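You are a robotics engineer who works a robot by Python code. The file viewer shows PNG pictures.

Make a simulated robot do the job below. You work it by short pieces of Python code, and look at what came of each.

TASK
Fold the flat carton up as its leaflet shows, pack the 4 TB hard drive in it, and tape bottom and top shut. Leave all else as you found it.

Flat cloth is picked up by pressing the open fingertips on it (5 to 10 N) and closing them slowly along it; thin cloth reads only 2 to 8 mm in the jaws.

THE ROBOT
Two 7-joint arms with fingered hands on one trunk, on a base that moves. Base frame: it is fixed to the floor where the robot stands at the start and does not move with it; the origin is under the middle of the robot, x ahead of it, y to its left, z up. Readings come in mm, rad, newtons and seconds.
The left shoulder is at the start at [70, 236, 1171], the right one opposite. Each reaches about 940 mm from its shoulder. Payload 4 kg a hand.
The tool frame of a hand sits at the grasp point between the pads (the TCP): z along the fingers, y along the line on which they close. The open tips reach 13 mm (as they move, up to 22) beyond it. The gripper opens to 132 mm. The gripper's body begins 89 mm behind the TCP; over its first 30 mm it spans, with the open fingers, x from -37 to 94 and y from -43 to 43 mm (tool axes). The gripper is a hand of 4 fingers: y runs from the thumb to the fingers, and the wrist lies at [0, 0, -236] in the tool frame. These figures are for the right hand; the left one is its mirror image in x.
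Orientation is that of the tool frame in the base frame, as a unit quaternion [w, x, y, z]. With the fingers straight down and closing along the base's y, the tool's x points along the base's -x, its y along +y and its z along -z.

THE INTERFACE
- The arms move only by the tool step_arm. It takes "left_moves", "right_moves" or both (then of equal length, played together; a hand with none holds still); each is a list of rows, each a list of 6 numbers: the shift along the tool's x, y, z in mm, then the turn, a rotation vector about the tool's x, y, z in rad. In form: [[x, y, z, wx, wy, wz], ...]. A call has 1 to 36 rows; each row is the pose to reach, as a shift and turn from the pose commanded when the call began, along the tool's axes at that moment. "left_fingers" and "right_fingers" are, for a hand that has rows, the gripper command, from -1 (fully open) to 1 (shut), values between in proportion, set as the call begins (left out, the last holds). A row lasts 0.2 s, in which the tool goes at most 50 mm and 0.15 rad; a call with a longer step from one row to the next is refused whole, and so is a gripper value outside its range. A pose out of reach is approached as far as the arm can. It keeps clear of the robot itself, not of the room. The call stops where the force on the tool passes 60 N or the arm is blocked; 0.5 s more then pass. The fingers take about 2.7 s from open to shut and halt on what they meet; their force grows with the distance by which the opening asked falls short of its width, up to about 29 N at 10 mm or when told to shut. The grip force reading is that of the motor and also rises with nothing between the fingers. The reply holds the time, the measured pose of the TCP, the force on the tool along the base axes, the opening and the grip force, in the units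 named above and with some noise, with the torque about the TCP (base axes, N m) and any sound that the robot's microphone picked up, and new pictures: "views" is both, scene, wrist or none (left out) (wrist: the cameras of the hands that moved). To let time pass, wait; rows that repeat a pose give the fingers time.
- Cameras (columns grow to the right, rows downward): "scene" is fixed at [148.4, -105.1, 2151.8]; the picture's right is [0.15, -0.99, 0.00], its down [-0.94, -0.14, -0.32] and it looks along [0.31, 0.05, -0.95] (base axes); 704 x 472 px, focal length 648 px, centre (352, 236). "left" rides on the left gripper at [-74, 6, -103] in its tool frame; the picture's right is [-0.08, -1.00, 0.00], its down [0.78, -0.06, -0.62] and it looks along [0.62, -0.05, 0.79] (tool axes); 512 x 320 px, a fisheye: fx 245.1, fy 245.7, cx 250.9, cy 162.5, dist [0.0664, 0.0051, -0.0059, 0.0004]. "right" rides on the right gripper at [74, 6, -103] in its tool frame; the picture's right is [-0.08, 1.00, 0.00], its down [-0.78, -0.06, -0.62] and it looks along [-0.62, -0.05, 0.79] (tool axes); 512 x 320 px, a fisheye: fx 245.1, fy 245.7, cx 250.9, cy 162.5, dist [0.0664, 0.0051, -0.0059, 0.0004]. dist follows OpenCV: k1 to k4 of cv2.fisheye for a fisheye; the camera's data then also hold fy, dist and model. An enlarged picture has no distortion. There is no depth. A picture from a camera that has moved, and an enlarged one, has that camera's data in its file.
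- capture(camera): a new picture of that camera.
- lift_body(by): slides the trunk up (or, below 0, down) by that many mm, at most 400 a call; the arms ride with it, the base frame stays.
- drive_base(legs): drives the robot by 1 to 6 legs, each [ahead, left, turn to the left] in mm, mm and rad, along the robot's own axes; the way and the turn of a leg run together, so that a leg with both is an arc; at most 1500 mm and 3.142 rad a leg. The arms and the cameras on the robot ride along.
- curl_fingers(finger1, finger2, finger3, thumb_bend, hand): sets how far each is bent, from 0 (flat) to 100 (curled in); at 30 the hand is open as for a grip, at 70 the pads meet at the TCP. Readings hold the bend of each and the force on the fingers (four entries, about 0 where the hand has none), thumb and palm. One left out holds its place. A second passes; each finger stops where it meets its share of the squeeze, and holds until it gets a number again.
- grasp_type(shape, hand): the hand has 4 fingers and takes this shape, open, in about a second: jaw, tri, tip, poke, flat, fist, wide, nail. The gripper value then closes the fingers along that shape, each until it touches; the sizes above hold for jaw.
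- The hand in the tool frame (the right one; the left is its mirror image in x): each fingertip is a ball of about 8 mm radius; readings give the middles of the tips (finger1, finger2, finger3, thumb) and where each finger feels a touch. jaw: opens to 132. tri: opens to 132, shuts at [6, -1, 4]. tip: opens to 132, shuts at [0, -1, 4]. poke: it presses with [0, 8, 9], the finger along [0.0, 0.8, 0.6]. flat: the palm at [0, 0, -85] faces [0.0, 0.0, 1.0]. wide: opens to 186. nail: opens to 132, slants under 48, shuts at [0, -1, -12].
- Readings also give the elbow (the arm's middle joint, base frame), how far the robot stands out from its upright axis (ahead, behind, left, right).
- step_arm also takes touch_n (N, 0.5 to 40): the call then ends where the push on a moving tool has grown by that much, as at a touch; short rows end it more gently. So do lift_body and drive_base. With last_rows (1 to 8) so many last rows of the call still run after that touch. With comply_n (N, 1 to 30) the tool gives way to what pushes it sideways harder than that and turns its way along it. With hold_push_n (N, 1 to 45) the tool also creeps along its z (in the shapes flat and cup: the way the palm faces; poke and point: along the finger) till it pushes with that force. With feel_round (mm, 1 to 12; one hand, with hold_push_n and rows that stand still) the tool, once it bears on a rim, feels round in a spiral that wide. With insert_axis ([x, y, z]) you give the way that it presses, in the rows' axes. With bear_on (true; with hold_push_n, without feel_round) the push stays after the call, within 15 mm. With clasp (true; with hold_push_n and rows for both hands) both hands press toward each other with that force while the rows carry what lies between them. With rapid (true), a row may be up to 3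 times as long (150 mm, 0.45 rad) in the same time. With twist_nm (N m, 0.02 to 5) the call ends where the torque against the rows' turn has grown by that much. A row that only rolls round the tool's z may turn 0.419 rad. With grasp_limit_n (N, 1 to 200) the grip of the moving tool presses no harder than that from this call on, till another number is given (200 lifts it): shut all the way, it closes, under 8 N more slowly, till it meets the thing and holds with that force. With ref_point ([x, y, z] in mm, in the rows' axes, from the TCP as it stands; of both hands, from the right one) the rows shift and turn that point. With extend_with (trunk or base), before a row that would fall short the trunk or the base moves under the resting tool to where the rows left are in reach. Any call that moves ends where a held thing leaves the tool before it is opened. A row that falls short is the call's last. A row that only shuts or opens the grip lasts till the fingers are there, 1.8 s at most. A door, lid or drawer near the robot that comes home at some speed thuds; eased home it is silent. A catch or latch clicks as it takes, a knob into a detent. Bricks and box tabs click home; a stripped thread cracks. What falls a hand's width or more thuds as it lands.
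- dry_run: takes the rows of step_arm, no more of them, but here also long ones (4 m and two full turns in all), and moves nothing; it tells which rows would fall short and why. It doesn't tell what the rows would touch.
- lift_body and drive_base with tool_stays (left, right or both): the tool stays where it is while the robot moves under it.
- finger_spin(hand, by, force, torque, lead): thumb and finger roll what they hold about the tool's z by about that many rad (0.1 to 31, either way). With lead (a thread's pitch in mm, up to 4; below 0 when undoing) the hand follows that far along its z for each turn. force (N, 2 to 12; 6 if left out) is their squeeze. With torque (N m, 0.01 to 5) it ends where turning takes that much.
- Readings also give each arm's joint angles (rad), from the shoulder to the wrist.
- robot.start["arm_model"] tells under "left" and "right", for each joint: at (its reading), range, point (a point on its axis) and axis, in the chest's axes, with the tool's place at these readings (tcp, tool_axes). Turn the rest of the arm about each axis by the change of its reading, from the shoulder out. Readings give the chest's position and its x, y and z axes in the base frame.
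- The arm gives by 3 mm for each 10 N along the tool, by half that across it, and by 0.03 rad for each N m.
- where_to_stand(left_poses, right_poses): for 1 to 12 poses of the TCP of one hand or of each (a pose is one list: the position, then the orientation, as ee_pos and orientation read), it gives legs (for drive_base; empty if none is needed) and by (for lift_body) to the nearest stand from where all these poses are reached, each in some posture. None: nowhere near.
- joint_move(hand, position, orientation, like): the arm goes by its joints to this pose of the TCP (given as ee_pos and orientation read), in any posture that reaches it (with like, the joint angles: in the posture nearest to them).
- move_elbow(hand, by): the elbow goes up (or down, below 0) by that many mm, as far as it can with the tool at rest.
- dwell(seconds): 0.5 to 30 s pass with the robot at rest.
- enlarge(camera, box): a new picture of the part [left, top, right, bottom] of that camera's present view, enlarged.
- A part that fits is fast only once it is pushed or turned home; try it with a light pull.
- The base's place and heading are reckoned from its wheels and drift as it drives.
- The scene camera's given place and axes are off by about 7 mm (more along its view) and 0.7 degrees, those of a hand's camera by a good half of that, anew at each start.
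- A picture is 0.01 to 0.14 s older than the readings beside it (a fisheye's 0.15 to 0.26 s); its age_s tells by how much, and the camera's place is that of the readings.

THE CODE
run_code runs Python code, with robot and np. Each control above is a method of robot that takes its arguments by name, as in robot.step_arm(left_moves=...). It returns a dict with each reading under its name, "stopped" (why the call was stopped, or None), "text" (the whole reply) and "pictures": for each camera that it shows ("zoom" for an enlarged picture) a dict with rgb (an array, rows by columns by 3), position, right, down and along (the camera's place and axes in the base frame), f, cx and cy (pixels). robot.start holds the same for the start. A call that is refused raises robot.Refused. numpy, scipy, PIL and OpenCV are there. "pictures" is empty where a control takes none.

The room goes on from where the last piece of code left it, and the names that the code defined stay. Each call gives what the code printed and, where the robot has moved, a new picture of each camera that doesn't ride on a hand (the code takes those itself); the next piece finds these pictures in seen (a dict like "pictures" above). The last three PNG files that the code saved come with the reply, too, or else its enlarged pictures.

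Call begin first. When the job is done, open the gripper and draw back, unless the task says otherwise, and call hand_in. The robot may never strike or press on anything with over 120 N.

Request:
begin()

```text
The code runs in /workdir/runs/start0.
time: 0.0
left_ee_pos: [406.6, 54.2, 989.9]
left_orientation: [0.0, 0.0, 1.0, -0.001]
left_force: [0.8, 0.7, -0.9]
left_wrist_torque: [0.0, 0.02, 0.01]
left_finger_gap: 131.7
left_grip_force: 0.0
left_shape: jaw
left_bend: [30.0, 30.0, 30.0, 30.0]
left_finger forces: [0.1, 0.0, 0.1, 0.0, 0.0, 0.0]
left_fingertips: [[-23.1, 73.0, 5.7], [0.0, 72.9, 5.7], [23.3, 73.3, 4.8], [0.3, -75.9, 4.4]]
left_joint angles: [2.126, 0.387, -1.747, 2.108, -1.335, 0.459, -1.41]
left_elbow: [353.5, 340.3, 1341.5]
right_ee_pos: [422.8, -330.2, 1007.2]
right_orientation: [-0.001, 0.0, 1.0, 0.0]
right_force: [-0.7, 0.1, -0.3]
right_wrist_torque: [0.05, 0.0, -0.01]
right_finger_gap: 132.1
right_grip_force: 0.0
right_shape: jaw
right_bend: [30.0, 30.0, 30.0, 30.0]
right_finger forces: [0.1, 0.0, 0.1, 0.0, 0.1, 0.1]
right_fingertips: [[22.7, 74.1, 5.0], [0.0, 73.1, 4.1], [-23.4, 74.6, 4.3], [-0.7, -75.4, 4.1]]
right_joint angles: [-0.33, 2.321, 0.454, 2.18, -1.129, 0.564, 1.04]
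right_elbow: [176.9, -478.9, 1397.0]
trunk travel left (down, up): [-650.0, 290.0]
robot x, y, heading: [0.8, -0.7, 0.002]
stands out: [507.0, 288.0, 402.0, 565.0]
chest position: [4.3, -1.4, 1170.2]
chest axes: [[1.0, 0.0, -0.003], [0.0, 1.0, 0.0009], [0.003, -0.0009, 1.0]]
at 0 s; pictures: scene
```

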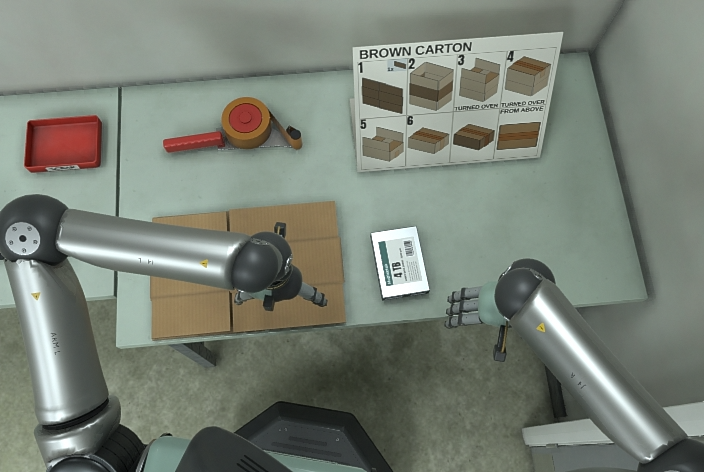

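```python
from PIL import Image
import os
print(os.getcwd())
print({k:(v if k not in('pictures','arm_model','text') else '...') for k,v in robot.start.items()})
print(robot.start['arm_model'])
r=robot.enlarge(camera='scene',box=[345,25,575,180])
print(r['text'])
Image.fromarray(r['pictures']['zoom']['rgb']).save('leaf.png')
r=robot.enlarge(camera='scene',box=[150,80,320,170])
Image.fromarray(r['pictures']['zoom']['rgb']).save('gun.png')
r=robot.enlarge(camera='scene',box=[135,180,455,360])
Image.fromarray(r['pictures']['zoom']['rgb']).save('cart.png')
```

```text
/workdir/runs/start0
{'stopped': None, 'text': '...', 'time': 0.0, 'left_ee_pos': [406.6, 54.2, 989.9], 'left_orientation': [0.0, 0.0, 1.0, -0.001], 'left_force': [0.8, 0.7, -0.9], 'left_wrist_torque': [0.0, 0.02, 0.01], 'left_finger_gap': 131.7, 'left_grip_force': 0.0, 'left_shape': 'jaw', 'left_bend': [30.0, 30.0, 30.0, 30.0], 'left_finger forces': [0.1, 0.0, 0.1, 0.0, 0.0, 0.0], 'left_fingertips': [[-23.1, 73.0, 5.7], [0.0, 72.9, 5.7], [23.3, 73.3, 4.8], [0.3, -75.9, 4.4]], 'left_joint angles': [2.126, 0.387, -1.747, 2.108, -1.335, 0.459, -1.41], 'left_elbow': [353.5, 340.3, 1341.5], 'right_ee_pos': [422.8, -330.2, 1007.2], 'right_orientation': [-0.001, 0.0, 1.0, 0.0], 'right_force': [-0.7, 0.1, -0.3], 'right_wrist_torque': [0.05, 0.0, -0.01], 'right_finger_gap': 132.1, 'right_grip_force': 0.0, 'right_shape': 'jaw', 'right_bend': [30.0, 30.0, 30.0, 30.0], 'right_finger forces': [0.1, 0.0, 0.1, 0.0, 0.1, 0.1], 'right_fingertips': [[22.7, 74.1, 5.0], [0.0, 73.1, 4.1], [-23.4, 74.6, 4.3], [-0.7, -75.4, 4.1]], 'right_joint angles': [-0.33, 2.321, 0.454, 2.18, -1.129, 0.564, 1.04], 'right_elbow': [176.9, -478.9, 1397.0], 'trunk travel left (down, up)': [-650.0, 290.0], 'robot x, y, heading': [0.8, -0.7, 0.002], 'stands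 out': [507.0, 288.0, 402.0, 565.0], 'chest position': [4.3, -1.4, 1170.2], 'chest axes': [[1.0, 0.0, -0.003], [0.0, 1.0, 0.0009], [0.003, -0.0009, 1.0]], 'pictures': '...', 'arm_model': '...'}
{'left': {'at': [2.12668, 0.38746, -1.74655, 2.10801, -1.33518, 0.45972, -1.41092], 'range': [[-1.15192, 2.96706], [-0.40143, 2.56563], [-2.56563, 2.56563], [0.03491, 2.51327], [-1.46608, 1.46608], [-2.00713, 2.00713], [-3.00197, 3.00197]], 'point': [[66.5, 163.4, 0.3], [66.5, 236.6, 0.3], [148.3, 276.0, 51.4], [352.0, 339.4, 172.2], [365.4, 61.3, 127.9], [400.1, 55.7, 57.7], [400.2, 55.6, 2.7]], 'axis': [[0.0, -1.0, 0.0009], [-0.5302, 0.0008, 0.8479], [-0.785, -0.3783, -0.4905], [0.466, 0.161, -0.87], [-0.8833, 0.1415, -0.4469], [0.1585, 0.9874, -0.0006], [-0.0035, 0.0012, 1.0]], 'slides': [False, False, False, False, False, False, False], 'tcp': [400.9, 55.4, -178.6], 'tool_axes': [[-1.0, -0.0007, -0.0035], [-0.0007, 1.0, -0.0012], [0.0035, -0.0012, -1.0]]}, 'right': {'at': [-0.32969, 2.32111, 0.45344, 2.18044, -1.12905, 0.56409, 1.03952], 'range': [[-1.15192, 2.96706], [-0.40143, 2.56563], [-2.56563, 2.56563], [0.03491, 2.51327], [-1.46608, 1.46608], [-2.00713, 2.00713], [-3.00197, 3.00197]], 'point': [[66.5, -161.2, 0.6], [66.5, -234.4, 0.7], [89.3, -310.6, 68.1], [172.5, -478.9, 225.7], [379.4, -306.5, 142.3], [415.9, -327.8, 76.1], [416.1, -327.8, 21.1]], 'axis': [[0.0, -1.0, 0.0009], [-0.9471, 0.0003, 0.321], [0.2189, -0.7308, 0.6465], [-0.2038, 0.6137, 0.7628], [0.7258, -0.4282, 0.5384], [0.5068, 0.862, 0.0023], [0.005, -0.0002, -1.0]], 'slides': [False, False, False, False, False, False, False], 'tcp': [417.0, -327.8, -160.2], 'tool_axes': [[-1.0, 0.0003, -0.005], [0.0003, 1.0, -0.0002], [0.005, -0.0002, -1.0]]}}
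3.05 times; it has an f, cx and cy of its own
at 0 s; pictures: leaf.png, gun.png, cart.png
```

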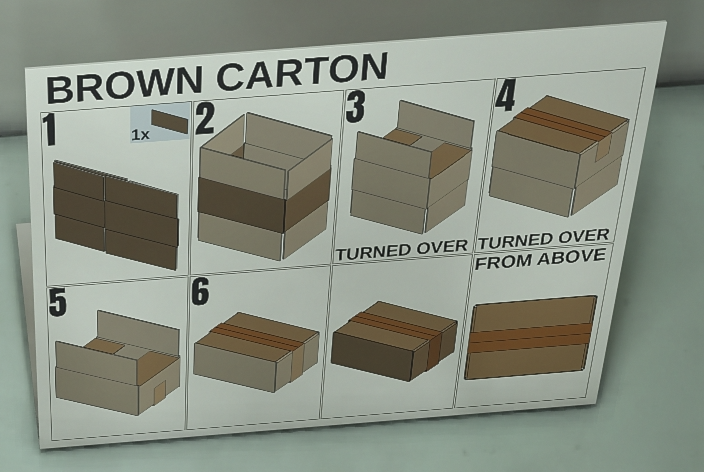

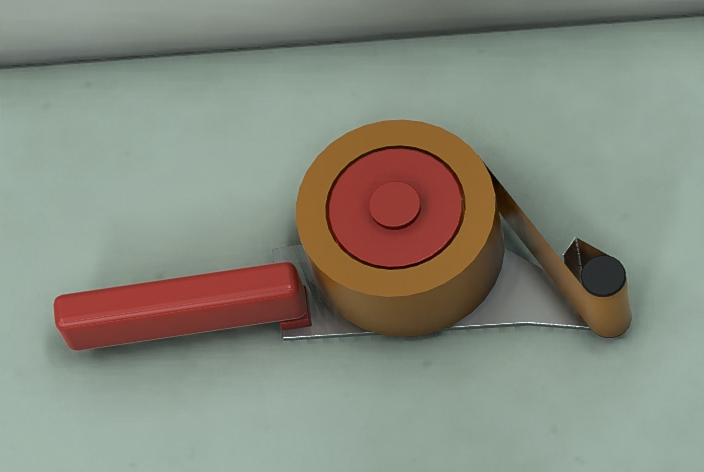

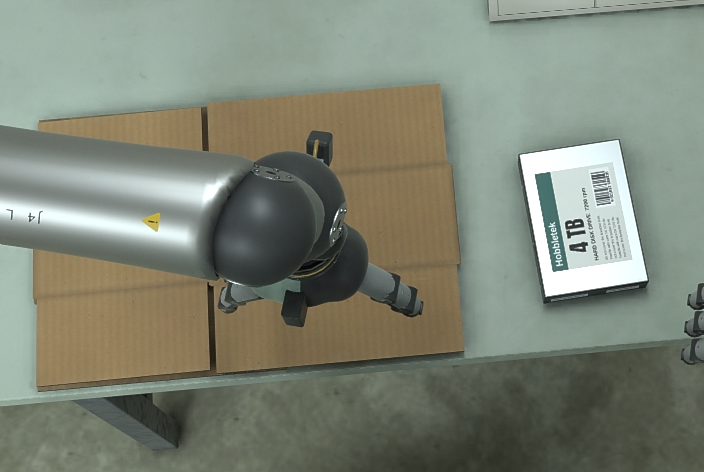

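```python
def zoom(box,name,cam='scene'):
    r=robot.enlarge(camera=cam,box=box)
    p=r['pictures']['zoom']
    Image.fromarray(p['rgb']).save(name)
    return p
zoom([355,50,465,120],'a.png')
zoom([450,42,560,115],'b.png')
zoom([355,105,465,175],'c.png')
```

```text
at 0 s; pictures: a.png, b.png, c.png
```

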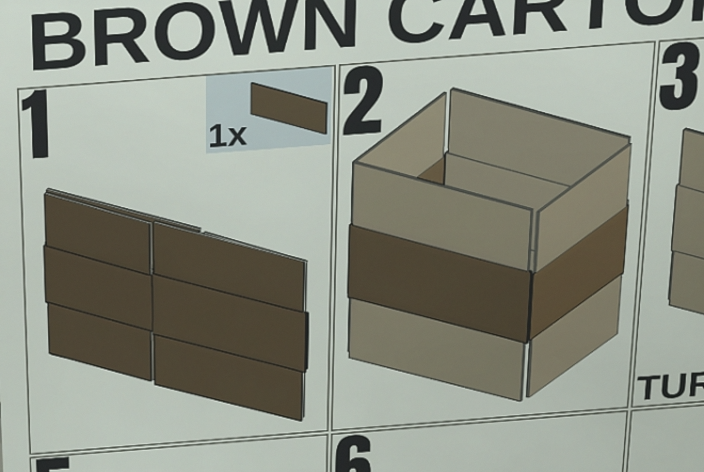

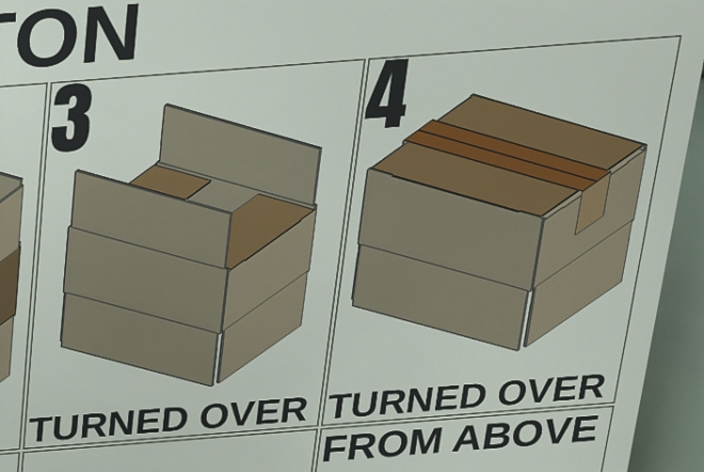

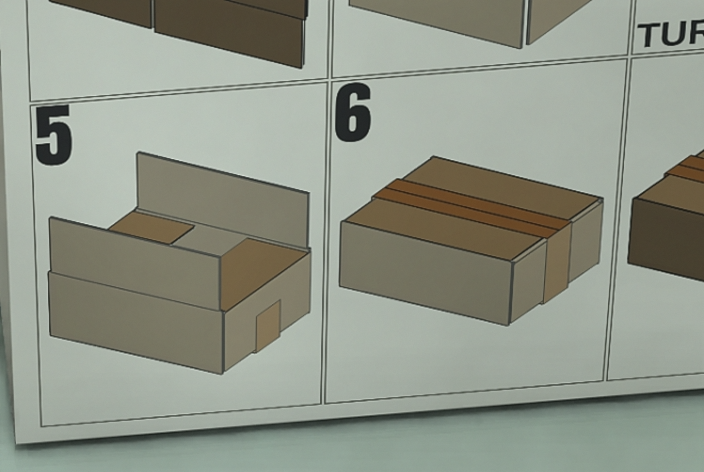

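```python
zoom([445,100,555,170],'a.png')
for c in ('left','right'):
    r=robot.capture(camera=c)
    p=r['pictures'][c]
    print({k:v for k,v in p.items() if k!='rgb'})
    Image.fromarray(p['rgb']).save(c+'.png')
```

```text
{'position': array([ 481.5,   57.7, 1092.4]), 'right': array([ 0.0784, -0.9969, -0.0014]), 'down': array([-0.7837, -0.0625,  0.6179]), 'along': array([-0.6161, -0.0474, -0.7863]), 'f': 245.1, 'cx': 250.9, 'cy': 162.5, 'fy': 245.7, 'dist': array([ 0.0664,  0.0051, -0.0059,  0.0004]), 'model': 'fisheye', 'age_s': 0.214}
{'position': array([ 349.4, -325. , 1111. ]), 'right': array([7.76e-02, 9.97e-01, 5.00e-04]), 'down': array([ 0.7861, -0.0616,  0.6149]), 'along': array([ 0.6131, -0.0474, -0.7886]), 'f': 245.1, 'cx': 250.9, 'cy': 162.5, 'fy': 245.7, 'dist': array([ 0.0664,  0.0051, -0.0059,  0.0004]), 'model': 'fisheye', 'age_s': 0.189}
at 0 s; pictures: a.png, left.png, right.png
```

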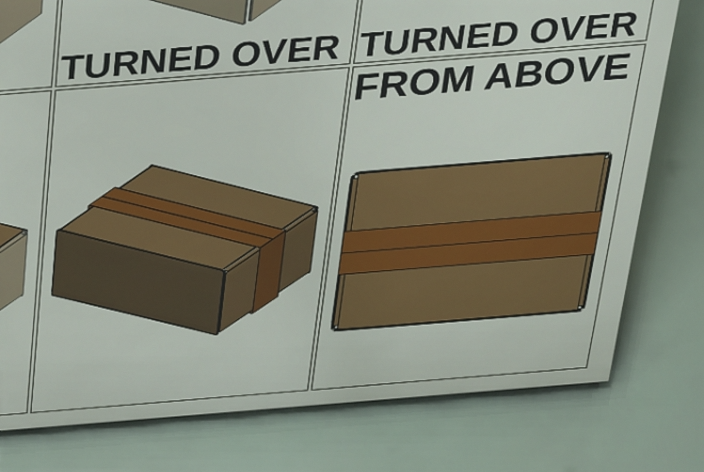

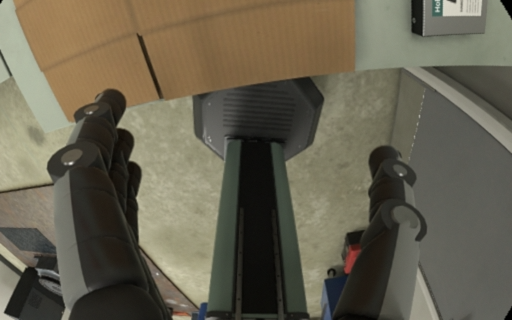

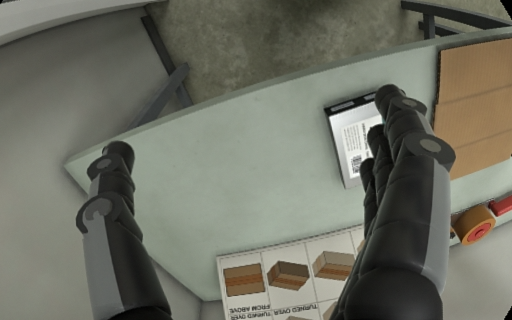

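```python
import cv2, time
from scipy.spatial.transform import Rotation as Rot, Slerp
np.set_printoptions(precision=1,suppress=True,linewidth=160)
def ray(p,u,v):
    if p.get('model')=='fisheye':
        K=np.array([[p['f'],0,p['cx']],[0,p['fy'],p['cy']],[0,0,1]])
        xy=cv2.fisheye.undistortPoints(np.array([[[u,v]]],float),K,np.array(p['dist'],float).reshape(4,1))[0,0]
    else:
        xy=np.array([(u-p['cx'])/p['f'],(v-p['cy'])/p.get('fy',p['f'])])
    d=np.array(p['right'])*xy[0]+np.array(p['down'])*xy[1]+np.array(p['along'])
    return np.array(p['position'],float),d/np.linalg.norm(d)
def onz(p,u,v,z):
    o,d=ray(p,u,v); return o+d*(z-o[2])/d[2]
def onplane(p,u,v,p0,n):
    o,d=ray(p,u,v); n=np.array(n,float); return o+d*((np.array(p0)-o)@n)/(d@n)
def tri(*obs):
    A=np.zeros((3,3));b=np.zeros(3);L=[]
    for p,u,v in obs:
        o,d=ray(p,u,v);M=np.eye(3)-np.outer(d,d);A+=M;b+=M@o;L.append((o,M))
    x=np.linalg.solve(A,b)
    return x,[round(float(np.linalg.norm(M@(x-o))),1) for o,M in L]
def proj(p,X):
    X=np.array(X,float)-np.array(p['position'])
    c=np.array([X@p['right'],X@p['down'],X@p['along']])
    if p.get('model')=='fisheye':
        r=np.hypot(c[0],c[1]);th=np.arctan2(r,c[2]);k=p['dist']
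        td=th*(1+k[0]*th**2+k[1]*th**4+k[2]*th**6+k[3]*th**8)
        return np.array([p['cx']+p['f']*td*c[0]/r,p['cy']+p['fy']*td*c[1]/r])
    return np.array([p['cx']+p['f']*c[0]/c[2],p['cy']+p.get('fy',p['f'])*c[1]/c[2]])
def cap(c,name=None,scale=2):
    r=robot.capture(camera=c);p=r['pictures'][c]
    if name:
        im=Image.fromarray(p['rgb']);im=im.resize((im.width*scale,im.height*scale),Image.LANCZOS);im.save(name)
    return p
S=cap('scene');L0=cap('left');R0=cap('right')
print({k:v for k,v in S.items() if k!='rgb'})
print(tri((S,345,323),(L0,355,70),(R0,441,51)))
print(tri((S,648,298),(R0,64,163)))
```

```text
{'position': array([ 148.4, -105.1, 2151.8]), 'right': array([ 0.2, -1. ,  0. ]), 'down': array([-0.9, -0.1, -0.3]), 'along': array([ 0.3,  0. , -0.9]), 'f': 648.4, 'cx': 352.0, 'cy': 236.0, 'age_s': 0.042}
(array([407.4, -63.5, 810.3]), [14.6, 10.8, 4.7])
(array([ 545. , -669.1,  826.2]), [1.5, 1.5])
at 0 s; pictures: none, as the robot has not moved
```

```python
np.set_printoptions(precision=3,suppress=True,linewidth=160)
last=dict(robot.start)
def q2R(q): return Rot.from_quat([q[1],q[2],q[3],q[0]]).as_matrix()
def R2q(R):
    q=Rot.from_matrix(R).as_quat(); return [float(q[3]),float(q[0]),float(q[1]),float(q[2])]
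def unit(v): v=np.array(v,float); return v/np.linalg.norm(v)
def Rzy(z,y):
    z=unit(z);y=np.array(y,float);y=unit(y-(y@z)*z);return np.column_stack([np.cross(y,z),y,z])
def rot(ax,deg): return Rot.from_rotvec(unit(ax)*np.radians(deg)).as_matrix()
def meas(h): return np.array(last[h+'_ee_pos'],float),q2R(last[h+'_orientation'])
cmd={h:meas(h) for h in('left','right')}
def upd(r):
    last.update({k:v for k,v in r.items() if k!='pictures'});return r
def sync(h=None):
    for k in([h] if h else('left','right')): cmd[k]=meas(k)
def st(h=None,r=None):
    for k in([h] if h else('left','right')):
        p,R=meas(k)
        print(k,'p',p.round(1),'z',R[:,2].round(2),'y',R[:,1].round(2),'F',last[k+'_force'],'T',last[k+'_wrist_torque'],'gap',last[k+'_finger_gap'],'gf',last[k+'_grip_force'],'ff',last[k+'_finger forces'])
def interp(p0,R0,wps,step,astep):
    out=[]
    for p1,R1 in wps:
        p1=np.array(p1,float)
        rv=Rot.from_matrix(R0.T@R1).as_rotvec()
        n=max(1,int(np.ceil(max(np.linalg.norm(p1-p0)/step,np.linalg.norm(rv)/astep)-1e-6)))
        for i in range(1,n+1):
            out.append((p0+(p1-p0)*i/n,R0@Rot.from_rotvec(rv*i/n).as_matrix()))
        p0,R0=p1,R1
    return out
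def torows(h,poses):
    p0,R0=cmd[h]
    return [[float(x) for x in np.r_[R0.T@(p-p0),Rot.from_matrix(R0.T@R).as_rotvec()]] for p,R in poses]
def play(P,fing=None,quiet=False,**kw):
    # P: dict hand->list of poses (same length)
    n=len(next(iter(P.values())))
    for i in range(0,n,36):
        a={}
        for h in P:
            a[h+'_moves']=torows(h,P[h][i:i+36])
            if fing and h in fing and i==0: a[h+'_fingers']=fing[h]
        r=upd(robot.step_arm(**a,**kw))
        soft=any(k in kw for k in('comply_n','hold_push_n'))
        for h in P:
            tp,tR=P[h][i:i+36][-1]
            mp,mR=meas(h)
            err=np.linalg.norm(mp-tp);ae=np.linalg.norm(Rot.from_matrix(mR.T@tR).as_rotvec())
            if r['stopped'] or soft or 'short' in r['text']: sync(h)
            else: cmd[h]=(tp,tR)
            if err>4 or ae>0.04: print('  !',h,'err',round(err,1),round(ae,3))
        extra=[l for l in r['text'].split('\n') if not(l.startswith(('left_','right_','time','trunk','robot x','stands','chest','at ')))]
        if extra: print('  >>',' | '.join(extra))
        if r['stopped']: break
    if not quiet:
        for h in P: st(h)
    return r
def path(h,wps,step=35,astep=0.12,f=None,hold=0,**kw):
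    poses=interp(*cmd[h],wps,step,astep);poses+=[poses[-1]]*hold
    return play({h:poses},{h:f} if f is not None else None,**kw)
def go(h,p=None,R=None,d=None,**kw):
    p=cmd[h][0] if p is None else np.array(p,float)
    if d is not None: p=p+np.array(d,float)
    return path(h,[(p,cmd[h][1] if R is None else R)],**kw)
def go2(pl,Rl,pr,Rr,step=35,astep=0.12,fing=None,**kw):
    T={'left':(np.array(pl,float),cmd['left'][1] if Rl is None else Rl),'right':(np.array(pr,float),cmd['right'][1] if Rr is None else Rr)}
    n=max(len(interp(*cmd[h],[T[h]],step,astep)) for h in T)
    P={}
    for h in T:
        p0,R0=cmd[h];p1,R1=T[h];rv=Rot.from_matrix(R0.T@R1).as_rotvec()
        P[h]=[(p0+(p1-p0)*i/n,R0@Rot.from_rotvec(rv*i/n).as_matrix()) for i in range(1,n+1)]
    return play(P,fing,**kw)
def grip(h,f,n=1,**kw): return play({h:[cmd[h]]*n},{h:f},**kw)
def shape(h,s):
    r=upd(robot.grasp_type(shape=s,hand=h));return r
def dry(h,wps):
    r=robot.dry_run(**{h+'_moves':torows(h,[(np.array(p,float),R) for p,R in wps])});print(r['text']);return r
def jm(h,p,R,like=None):
    a=dict(hand=h,position=[float(x) for x in p],orientation=R2q(R))
    if like is not None:a['like']=list(like)
    r=upd(robot.joint_move(**a));sync(h)
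    if r['stopped']:print('STOP',r['stopped'])
    st(h);return r
DOWN=Rzy([0,0,-1],[0,1,0])
r=go('left',[400,450,1080])
print(r['text'])
```

```text
! left err 88.8 0.002
  >> left hand out of reach, approached as far as the arm can: row 10 (row 10: joint 3, 5 at its end (1 is at the shoulder); short by 21.0 mm and 0.0 rad) | left joints allow a turn about the tool's z of: [0.698, -5.236]
left p [ 398.7  363.6 1059.4] z [-0. -0. -1.] y [-0.  1. -0.] F [0.4, -0.4, 0.1] T [0.01, 0.0, -0.01] gap 131.8 gf 0.0 ff [0.0, 0.0, 0.1, 0.1, 0.0, 0.0]
time: 3.1
left_ee_pos: [398.7, 363.6, 1059.4]
left_orientation: [-0.001, 0.0, 1.0, -0.001]
left_force: [0.4, -0.4, 0.1]
left_wrist_torque: [0.01, 0.0, -0.01]
left_finger_gap: 131.8
left_grip_force: 0.0
left_shape: jaw
left_bend: [30.0, 30.0, 30.0, 30.0]
left_finger forces: [0.0, 0.0, 0.1, 0.1, 0.0, 0.0]
left_fingertips: [[-23.1, 73.0, 5.7], [0.0, 72.9, 5.7], [23.3, 73.3, 4.8], [0.3, -75.9, 4.4]]
left_joint angles: [2.889, 0.988, -2.541, 2.14, -1.478, 0.623, -2.292]
left_elbow: [147.3, 514.8, 1363.2]
left hand out of reach, approached as far as the arm can: row 10 (row 10: joint 3, 5 at its end (1 is at the shoulder); short by 21.0 mm and 0.0 rad)
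right_ee_pos: [423.6, -330.3, 1006.8]
right_orientation: [-0.001, 0.0, 1.0, 0.0]
right_force: [-1.0, -0.4, 0.3]
right_wrist_torque: [-0.02, -0.03, 0.01]
right_finger_gap: 132.1
right_grip_force: 0.0
right_shape: jaw
right_bend: [30.0, 30.0, 30.0, 30.0]
right_finger forces: [0.0, 0.0, 0.1, 0.0, 0.0, 0.0]
right_fingertips: [[22.7, 74.1, 5.0], [0.0, 73.1, 4.1], [-23.4, 74.6, 4.3], [-0.7, -75.4, 4.1]]
right_joint angles: [-0.333, 2.321, 0.454, 2.178, -1.127, 0.565, 1.038]
right_elbow: [176.9, -478.9, 1397.0]
left joints allow a turn about the tool's z of: [0.698, -5.236]
trunk travel left (down, up): [-650.0, 290.0]
robot x, y, heading: [0.8, -0.7, 0.002]
stands out: [499.0, 288.0, 600.0, 564.0]
chest position: [3.1, -0.7, 1170.4]
chest axes: [[1.0, 0.0001, -0.0025], [-0.0001, 1.0, -0.0001], [0.0025, 0.0001, 1.0]]
at 3 s; pictures: scene
```

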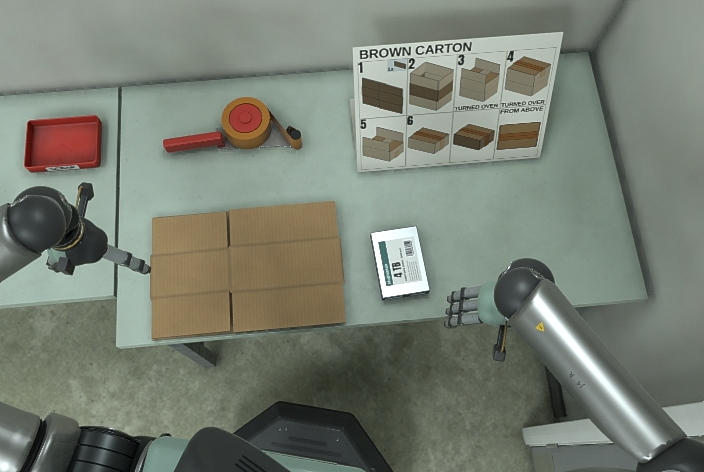

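```python
Z1=zoom([140,185,360,350],'a.png')
zoom([10,100,130,190],'b.png')
go('right',[500,-400,900])
r=go('right',[500,-400,800],step=8,touch_n=3)
print(last['right_fingertips'])
go('right',d=[0,0,100])
```

```text
>> right joints allow a turn about the tool's z of: [2.269, -3.84]
right p [ 501.  -400.5  899.5] z [-0.  0. -1.] y [0. 1. 0.] F [-0.7, 0.5, -0.3] T [0.0, 0.0, -0.01] gap 132.1 gf 0.0 ff [0.0, 0.0, 0.0, 0.0, 0.0, 0.0]
  ! right err 11.5 0.007
  >> right joints allow a turn about the tool's z of: [2.269, -3.84] | stopped in row 13 (right hand): the force on the tool changed by as much as was asked; the commanded pose now lies on the row's line, as far along as the tool got
right p [ 499.5 -397.7  811.3] z [-0.    0.01 -1.  ] y [-0.    1.    0.01] F [0.4, -0.3, 1.2] T [0.11, 0.01, 0.01] gap 132.1 gf 0.0 ff [0.4, 0.4, 0.5, 0.1, 0.0, 0.0]
[[22.7, 74.1, 5.0], [0.0, 73.1, 4.1], [-23.4, 74.6, 4.3], [-0.7, -75.4, 4.1]]
  >> right joints allow a turn about the tool's z of: [2.269, -3.84]
right p [ 498.6 -397.   910.8] z [ 0.  0. -1.] y [0. 1. 0.] F [-0.5, 0.0, 1.4] T [-0.03, 0.01, -0.01] gap 132.1 gf 0.0 ff [0.0, 0.0, 0.0, 0.0, 0.0, 0.1]
at 10 s; pictures: scene, a.png, b.png
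```

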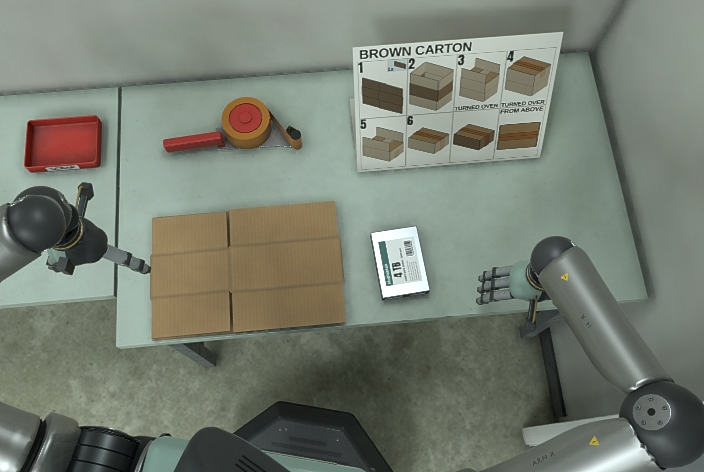

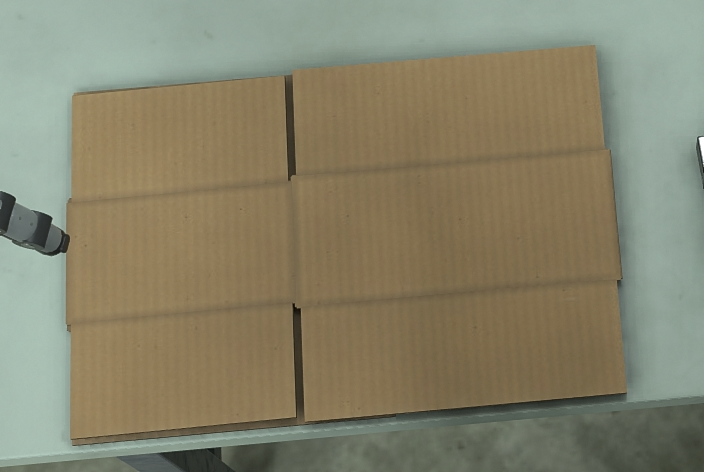

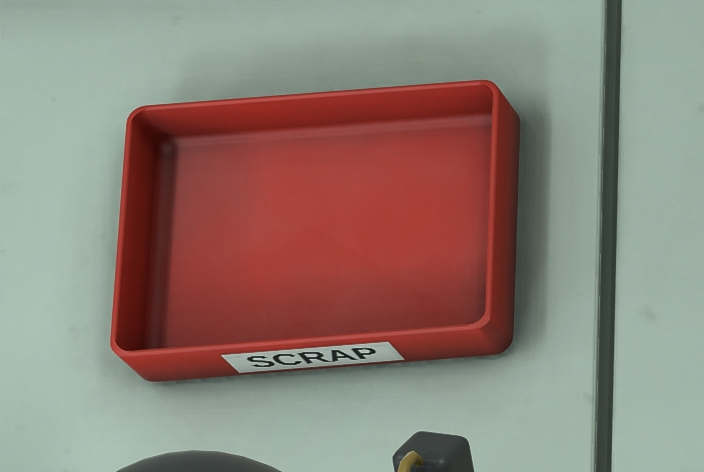

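```python
TZ=798.5
for n,(u,v) in dict(FL=(73,95),FM1=(285,76),FM2=(293,70),FR=(595,45),NR=(626,393),NM2=(306,421),NM1=(296,417),NL=(71,438),wLf=(67,199),wLn=(67,326),wMf=(292,178),wMn=(297,306),wRf=(610,149),wRn=(622,279)).items():
    print(n,onz(Z1,u,v,TZ+12).round(1))
for n,(u,v) in dict(tNL=(117,346),tNR=(648,298),tFR=(590,52),tFL=(121,87),leafL=(358,171),leafR=(540,157)).items():
    print(n,onz(S,u,v,TZ).round(1))
for n,(u,v) in dict(a=(371,233),b=(415,226),c=(429,289),d=(382,298)).items():
    print('drive',n,onz(S,u,v,TZ+26).round(1))
for n,(u,v) in dict(hend=(164,146),hin=(221,139),roll=(245,117),roller=(295,134)).items():
    print('gun',n,onz(S,u,v,TZ+50).round(1))
```

```text
FL [563.8 403.  810.5]
FM1 [603.9 245.1 810.5]
FM2 [609.7 240.1 810.5]
FR [665.6  12.7 810.5]
NR [399.9 -53.3 810.5]
NM2 [344.3 173.3 810.5]
NM1 [346.1 181.1 810.5]
NL [306.4 338.9 810.5]
wLf [481.8 386.8 810.5]
wLn [386.5 362.4 810.5]
wMf [523.9 222.4 810.5]
wMn [427.2 197.7 810.5]
wRf [583.4 -12.2 810.5]
wRn [484.1 -37.1 810.5]
tNL [280.8 410.3 798.5]
tNR [ 551.9 -681.5  798.5]
tFR [1147.2 -536.5  798.5]
tFL [879.9 564.  798.5]
leafL [749.9 -26.5 798.5]
leafR [ 847.9 -433.7  798.5]
drive a [598.1 -77.5 824.5]
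drive b [ 628.5 -169.5  824.5]
drive c [ 493.7 -215.6  824.5]
drive d [ 459.6 -120.7  824.5]
gun hend [722.1 405.6 848.5]
gun hin [758.2 284.1 848.5]
gun roll [820.3 242.4 848.5]
gun roller [795.4 123.3 848.5]
at 10 s; pictures: none, as the robot has not moved
```

```python
from scipy.optimize import least_squares
AM=robot.start['arm_model']
def rodr(a,t):
    K=np.array([[0,-a[2],a[1]],[a[2],0,-a[0]],[-a[1],a[0],0]]);return np.eye(3)+np.sin(t)*K+(1-np.cos(t))*K@K
MD={h:dict(at=np.array(AM[h]['at']),rg=np.array(AM[h]['range']),pt=np.array(AM[h]['point']),ax=np.array([unit(a) for a in AM[h]['axis']]),tcp=np.array(AM[h]['tcp']),R=np.array(AM[h]['tool_axes']).T) for h in AM}
def chest(): return np.array(last['chest position'],float),np.array(last['chest axes'],float).T
def fk(h,q,ch=None,full=False):
    m=MD[h];cp,cR=ch or chest();R=cR.copy();t=cp.copy();pts=[];axs=[]
    for i in range(7):
        pts.append(R@m['pt'][i]+t);axs.append(R@m['ax'][i])
        Ri=rodr(m['ax'][i],q[i]-m['at'][i]);t=t+R@(m['pt'][i]-Ri@m['pt'][i]);R=R@Ri
    p=R@m['tcp']+t;Rt=R@m['R']
    return (p,Rt,np.array(pts),np.array(axs)) if full else (p,Rt)
def ik(h,p,R,q0,ch=None,it=60,center=0.0):
    m=MD[h];q=np.array(q0,float);lo=m['rg'][:,0]+0.03;hi=m['rg'][:,1]-0.03;q=np.clip(q,lo,hi);p=np.array(p,float)
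    for k in range(it):
        pp,RR,pts,axs=fk(h,q,ch,True)
        e=np.r_[(p-pp)/300,Rot.from_matrix(R@RR.T).as_rotvec()]
        if np.linalg.norm(e)<1e-3 and (center==0 or k>15):break
        J=np.vstack([np.cross(axs,pp-pts).T/300,axs.T])
        free=np.ones(7,bool)
        for _ in range(3):
            Jf=J*free;Ji=Jf.T@np.linalg.inv(Jf@Jf.T+1e-3*np.eye(6));dq=Ji@e
            if center:
                x=(q-(lo+hi)/2)/((hi-lo)/2);dq=dq+(np.eye(7)-Ji@Jf)@(-center*x**3*free)
            bad=((q<=lo+1e-6)&(dq<0))|((q>=hi-1e-6)&(dq>0))
            if not (bad&free).any():break
            free&=~bad
        s=np.abs(dq).max()
        if s>0.4:dq*=0.4/s
        q=np.clip(q+dq,lo,hi)
    pp,RR=fk(h,q,ch)
    return q,np.linalg.norm(p-pp),np.linalg.norm(Rot.from_matrix(R@RR.T).as_rotvec())
def margin(h,q):
    m=MD[h];return float(np.minimum(q-m['rg'][:,0],m['rg'][:,1]-q).min())
rng=np.random.default_rng(0)
def iks(h,p,R,ch=None,n=12):
    m=MD[h];out=[]
    for i in range(n):
        q0=np.array(last[h+'_joint angles']) if i==0 else rng.uniform(m['rg'][:,0],m['rg'][:,1])
        q,e,a=ik(h,p,R,q0,ch,center=0.3)
        if e<3 and a<0.02: out.append((round(margin(h,q),2),q.round(2),fk(h,q,ch,True)[2][3].round(0)))
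    out.sort(key=lambda x:-x[0]);return out
for h in('left','right'):print(fk(h,last[h+'_joint angles']),meas(h)[0])
Rl=Rzy([0.35,0,-1],[0,-1,0])
for s in iks('left',[640,250,1000],Rl):print(s)
dry('left',[([450,300,1060],DOWN@rot([0,0,1],-90)),([500,280,1030],Rzy([0,0,-1],[-0.01,-1,0])),([640,250,1000],Rl)])
```

```text
(array([ 395.901,  363.475, 1061.243]), array([[-1.   ,  0.   ,  0.001],
       [ 0.   ,  1.   , -0.002],
       [-0.001, -0.002, -1.   ]])) [ 398.8  363.7 1059.6]
(array([ 496.005, -397.73 ,  913.001]), array([[-1.   ,  0.001,  0.001],
       [ 0.001,  1.   ,  0.001],
       [-0.001,  0.001, -1.   ]])) [ 498.6 -397.   910.8]
(0.03, array([-0.85,  2.54,  0.85,  1.69, -1.04,  0.25,  1.04]), array([ 308.,  415., 1351.]))
(0.03, array([-0.85,  2.54,  0.85,  1.69, -1.04,  0.25,  1.04]), array([ 308.,  415., 1351.]))
(0.03, array([-0.85,  2.54,  0.85,  1.69, -1.04,  0.25,  1.04]), array([ 308.,  415., 1351.]))
(0.03, array([-0.85,  2.54,  0.85,  1.69, -1.04,  0.25,  1.04]), array([ 308.,  415., 1351.]))
every row is in reach
left fingertips at the last pose, as now bent (base frame): [[620.0, 177.0, 988.0], [642.0, 177.0, 995.0], [663.0, 177.0, 1003.0], [641.0, 327.0, 996.0]]
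at 10 s; pictures: scene
```

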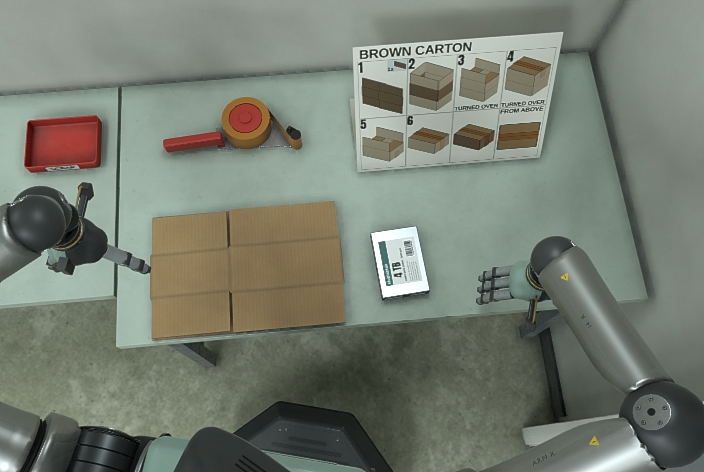

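```python
Rl=Rzy([0.1,0,-1],[0,-1,0])
path('left',[([450,300,1060],DOWN@rot([0,0,1],-90)),([500,280,1030],Rzy([0,0,-1],[-0.01,-1,0])),([700,200,940],Rl)])
print(last['left_joint angles'],last['left_elbow'])
L1=cap('left','a.png')
```

```text
>> left joints allow a turn about the tool's z of: [4.014, -2.269]
left p [699.  198.9 938.9] z [ 0.09  0.   -1.  ] y [ 0. -1. -0.] F [0.2, -0.2, -0.5] T [0.0, -0.01, 0.02] gap 131.8 gf 0.0 ff [0.0, 0.0, 0.1, 0.1, 0.1, 0.0]
[1.991, 0.255, -2.272, 1.068, -1.164, 0.562, 0.819] [393.0, 300.7, 1291.8]
at 18 s; pictures: scene, a.png
```

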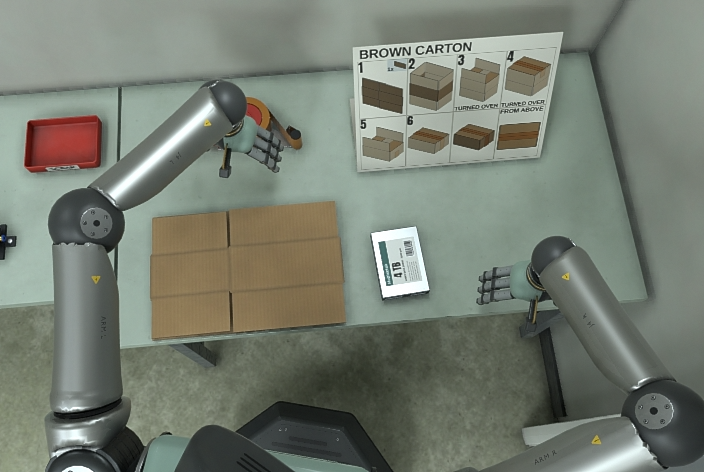

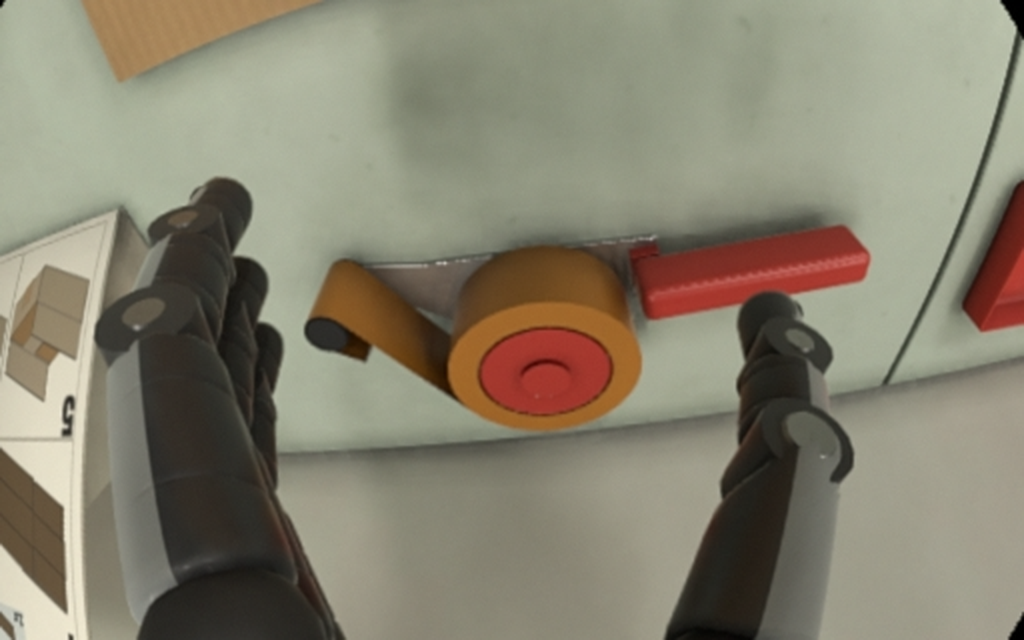

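```python
G1=zoom([140,100,340,230],'a.png','left')
G2=zoom([268,108,312,156],'b.png')
G3=zoom([300,95,445,190],'c.png','left')
```

```text
at 18 s; pictures: a.png, b.png, c.png
```

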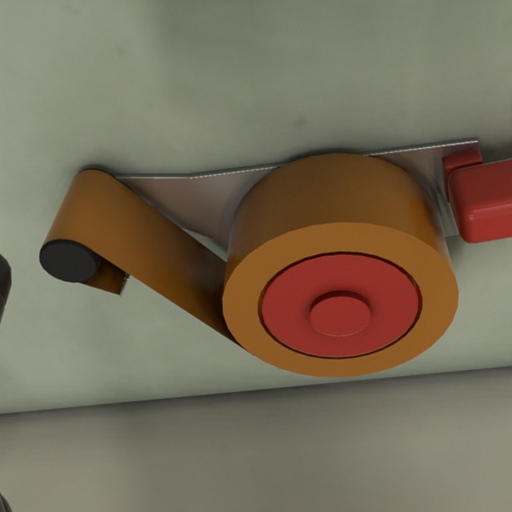

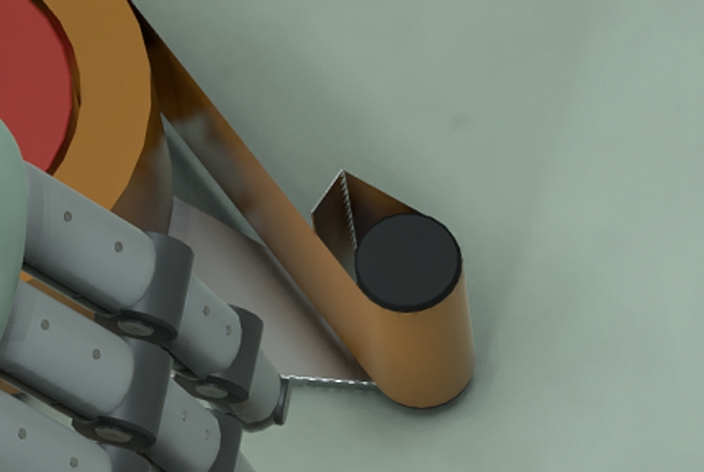

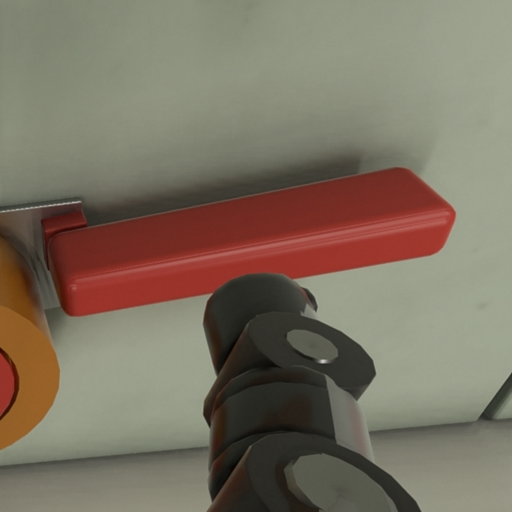

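```python
Rl2=Rzy([0.0,0,-1],[0,-1,0])
go('left',[770,150,935],Rzy([0.05,0,-1],[0,-1,0]))
print(last['left_joint angles'],last['left_elbow'])
L2=cap('left','a.png')
c=proj(L2,[800,130,830]);print(c)
G4=zoom([int(c[0]-50),int(c[1]-50),int(c[0]+50),int(c[1]+50)],'b.png','left')
```

```text
! left err 32.5 0.016
  >> left hand out of reach, approached as far as the arm can: row 2 (row 2: joint 3 at its end (1 is at the shoulder); short by 4.0 mm and 0.0 rad) | left joints allow a turn about the tool's z of: [3.665, -2.443]
left p [742.5 167.1 937.1] z [ 0.07 -0.   -1.  ] y [-0. -1. -0.] F [0.4, 0.8, -0.5] T [-0.02, 0.02, -0.04] gap 131.8 gf 0.0 ff [0.1, 0.0, 0.0, 0.0, 0.0, 0.1]
[1.822, -0.066, -2.512, 0.468, -1.229, 0.922, 0.614] [410.6, 193.1, 1230.9]
[210.967 126.29 ]
at 20 s; pictures: scene, a.png, b.png
```

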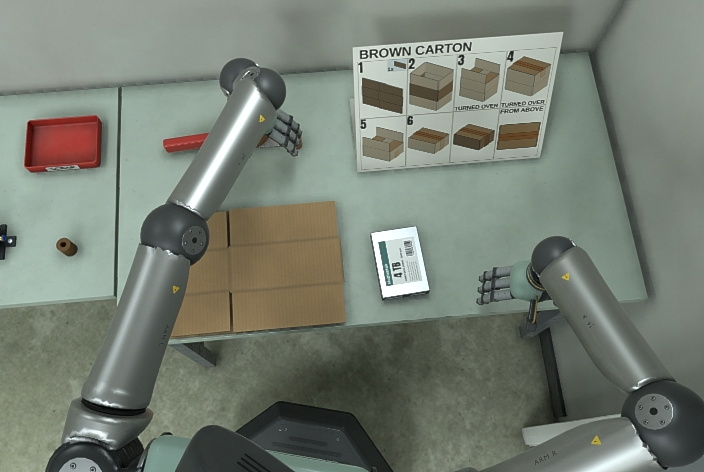

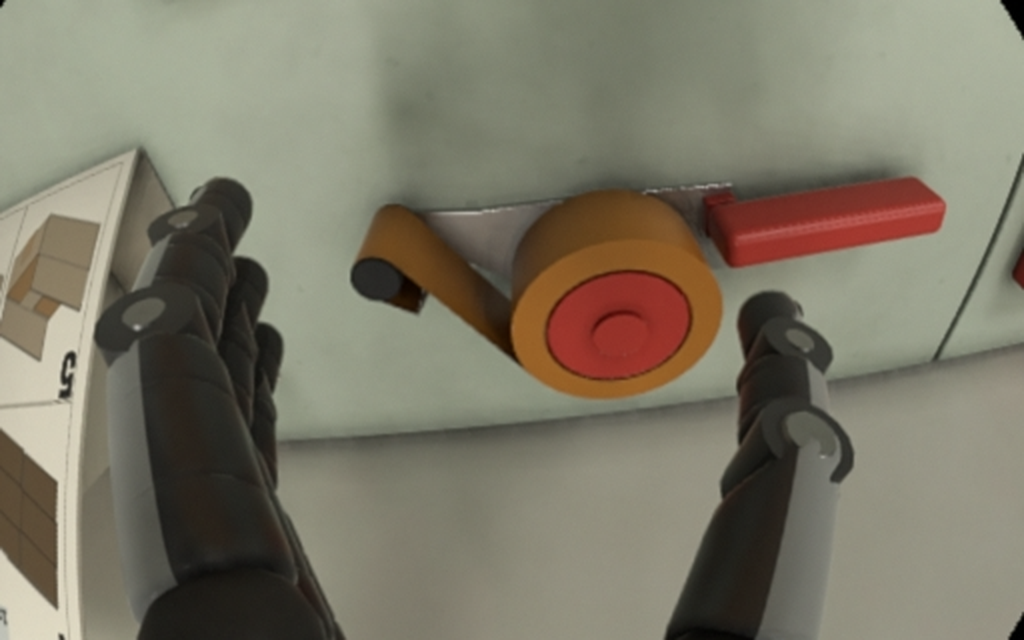

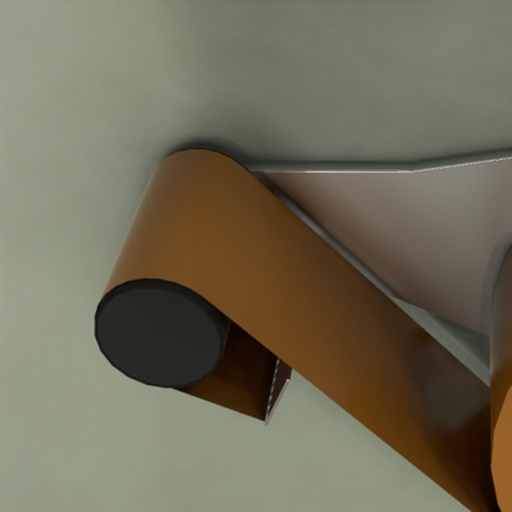

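```python
print('roller top',tri((G2,409,262),(G4,161,332),(G1,69,261)))
print('blade top',tri((G2,343,170),(G4,266,421),(G1,120,294)))
print('roller top L only',tri((G4,161,332),(G1,69,261)))
def projN(p,X):
    X=np.asarray(X,float)-np.array(p['position'])
    c=np.stack([X@p['right'],X@p['down'],X@p['along']],-1)
    if p.get('model')=='fisheye':
        r=np.hypot(c[...,0],c[...,1])+1e-9;th=np.arctan2(r,c[...,2]);k=p['dist']
        td=th*(1+k[0]*th**2+k[1]*th**4+k[2]*th**6+k[3]*th**8)
        return p['cx']+p['f']*td*c[...,0]/r,p['cy']+p['fy']*td*c[...,1]/r
    return p['cx']+p['f']*c[...,0]/c[...,2],p['cy']+p.get('fy',p['f'])*c[...,1]/c[...,2]
def rect(p,z,xr,yr,s=3,grid=20):
    xs=np.arange(xr[1],xr[0],-1/s);ys=np.arange(yr[1],yr[0],-1/s)
    X,Y=np.meshgrid(xs,ys,indexing='ij');u,v=projN(p,np.stack([X,Y,np.full_like(X,z)],-1))
    im=cv2.remap(np.ascontiguousarray(p['rgb']),u.astype('f4'),v.astype('f4'),cv2.INTER_CUBIC)
    ov=im.copy()
    for x in range(int(np.ceil(xr[0]/grid))*grid,int(xr[1]),grid):
        r=int((xr[1]-x)*s);cv2.line(ov,(0,r),(im.shape[1],r),(255,255,255),1);cv2.putText(im,str(x),(0,r),0,0.4,(0,0,255),1);cv2.putText(ov,str(x),(0,r),0,0.4,(0,0,255),1)
    for y in range(int(np.ceil(yr[0]/grid))*grid,int(yr[1]),grid):
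        c=int((yr[1]-y)*s);cv2.line(ov,(c,0),(c,im.shape[0]),(255,255,255),1);cv2.putText(im,str(y),(c,12),0,0.4,(0,0,255),1);cv2.putText(ov,str(y),(c,12),0,0.4,(0,0,255),1)
    return cv2.addWeighted(im,0.7,ov,0.3,0)
Image.fromarray(rect(L2,853,(700,890),(90,430))).save('a.png')
Image.fromarray(rect(L2,800,(700,890),(90,430))).save('b.png')
Image.fromarray(rect(L2,838,(700,890),(90,430))).save('c.png')
```

```text
roller top (array([783.885, 117.462, 871.921]), [1.2, 1.9, 1.0])
blade top (array([803.076, 135.228, 871.808]), [0.7, 1.9, 1.5])
roller top L only (array([794.785, 113.43 , 860.533]), [0.1, 0.1])
at 20 s; pictures: a.png, b.png, c.png
```

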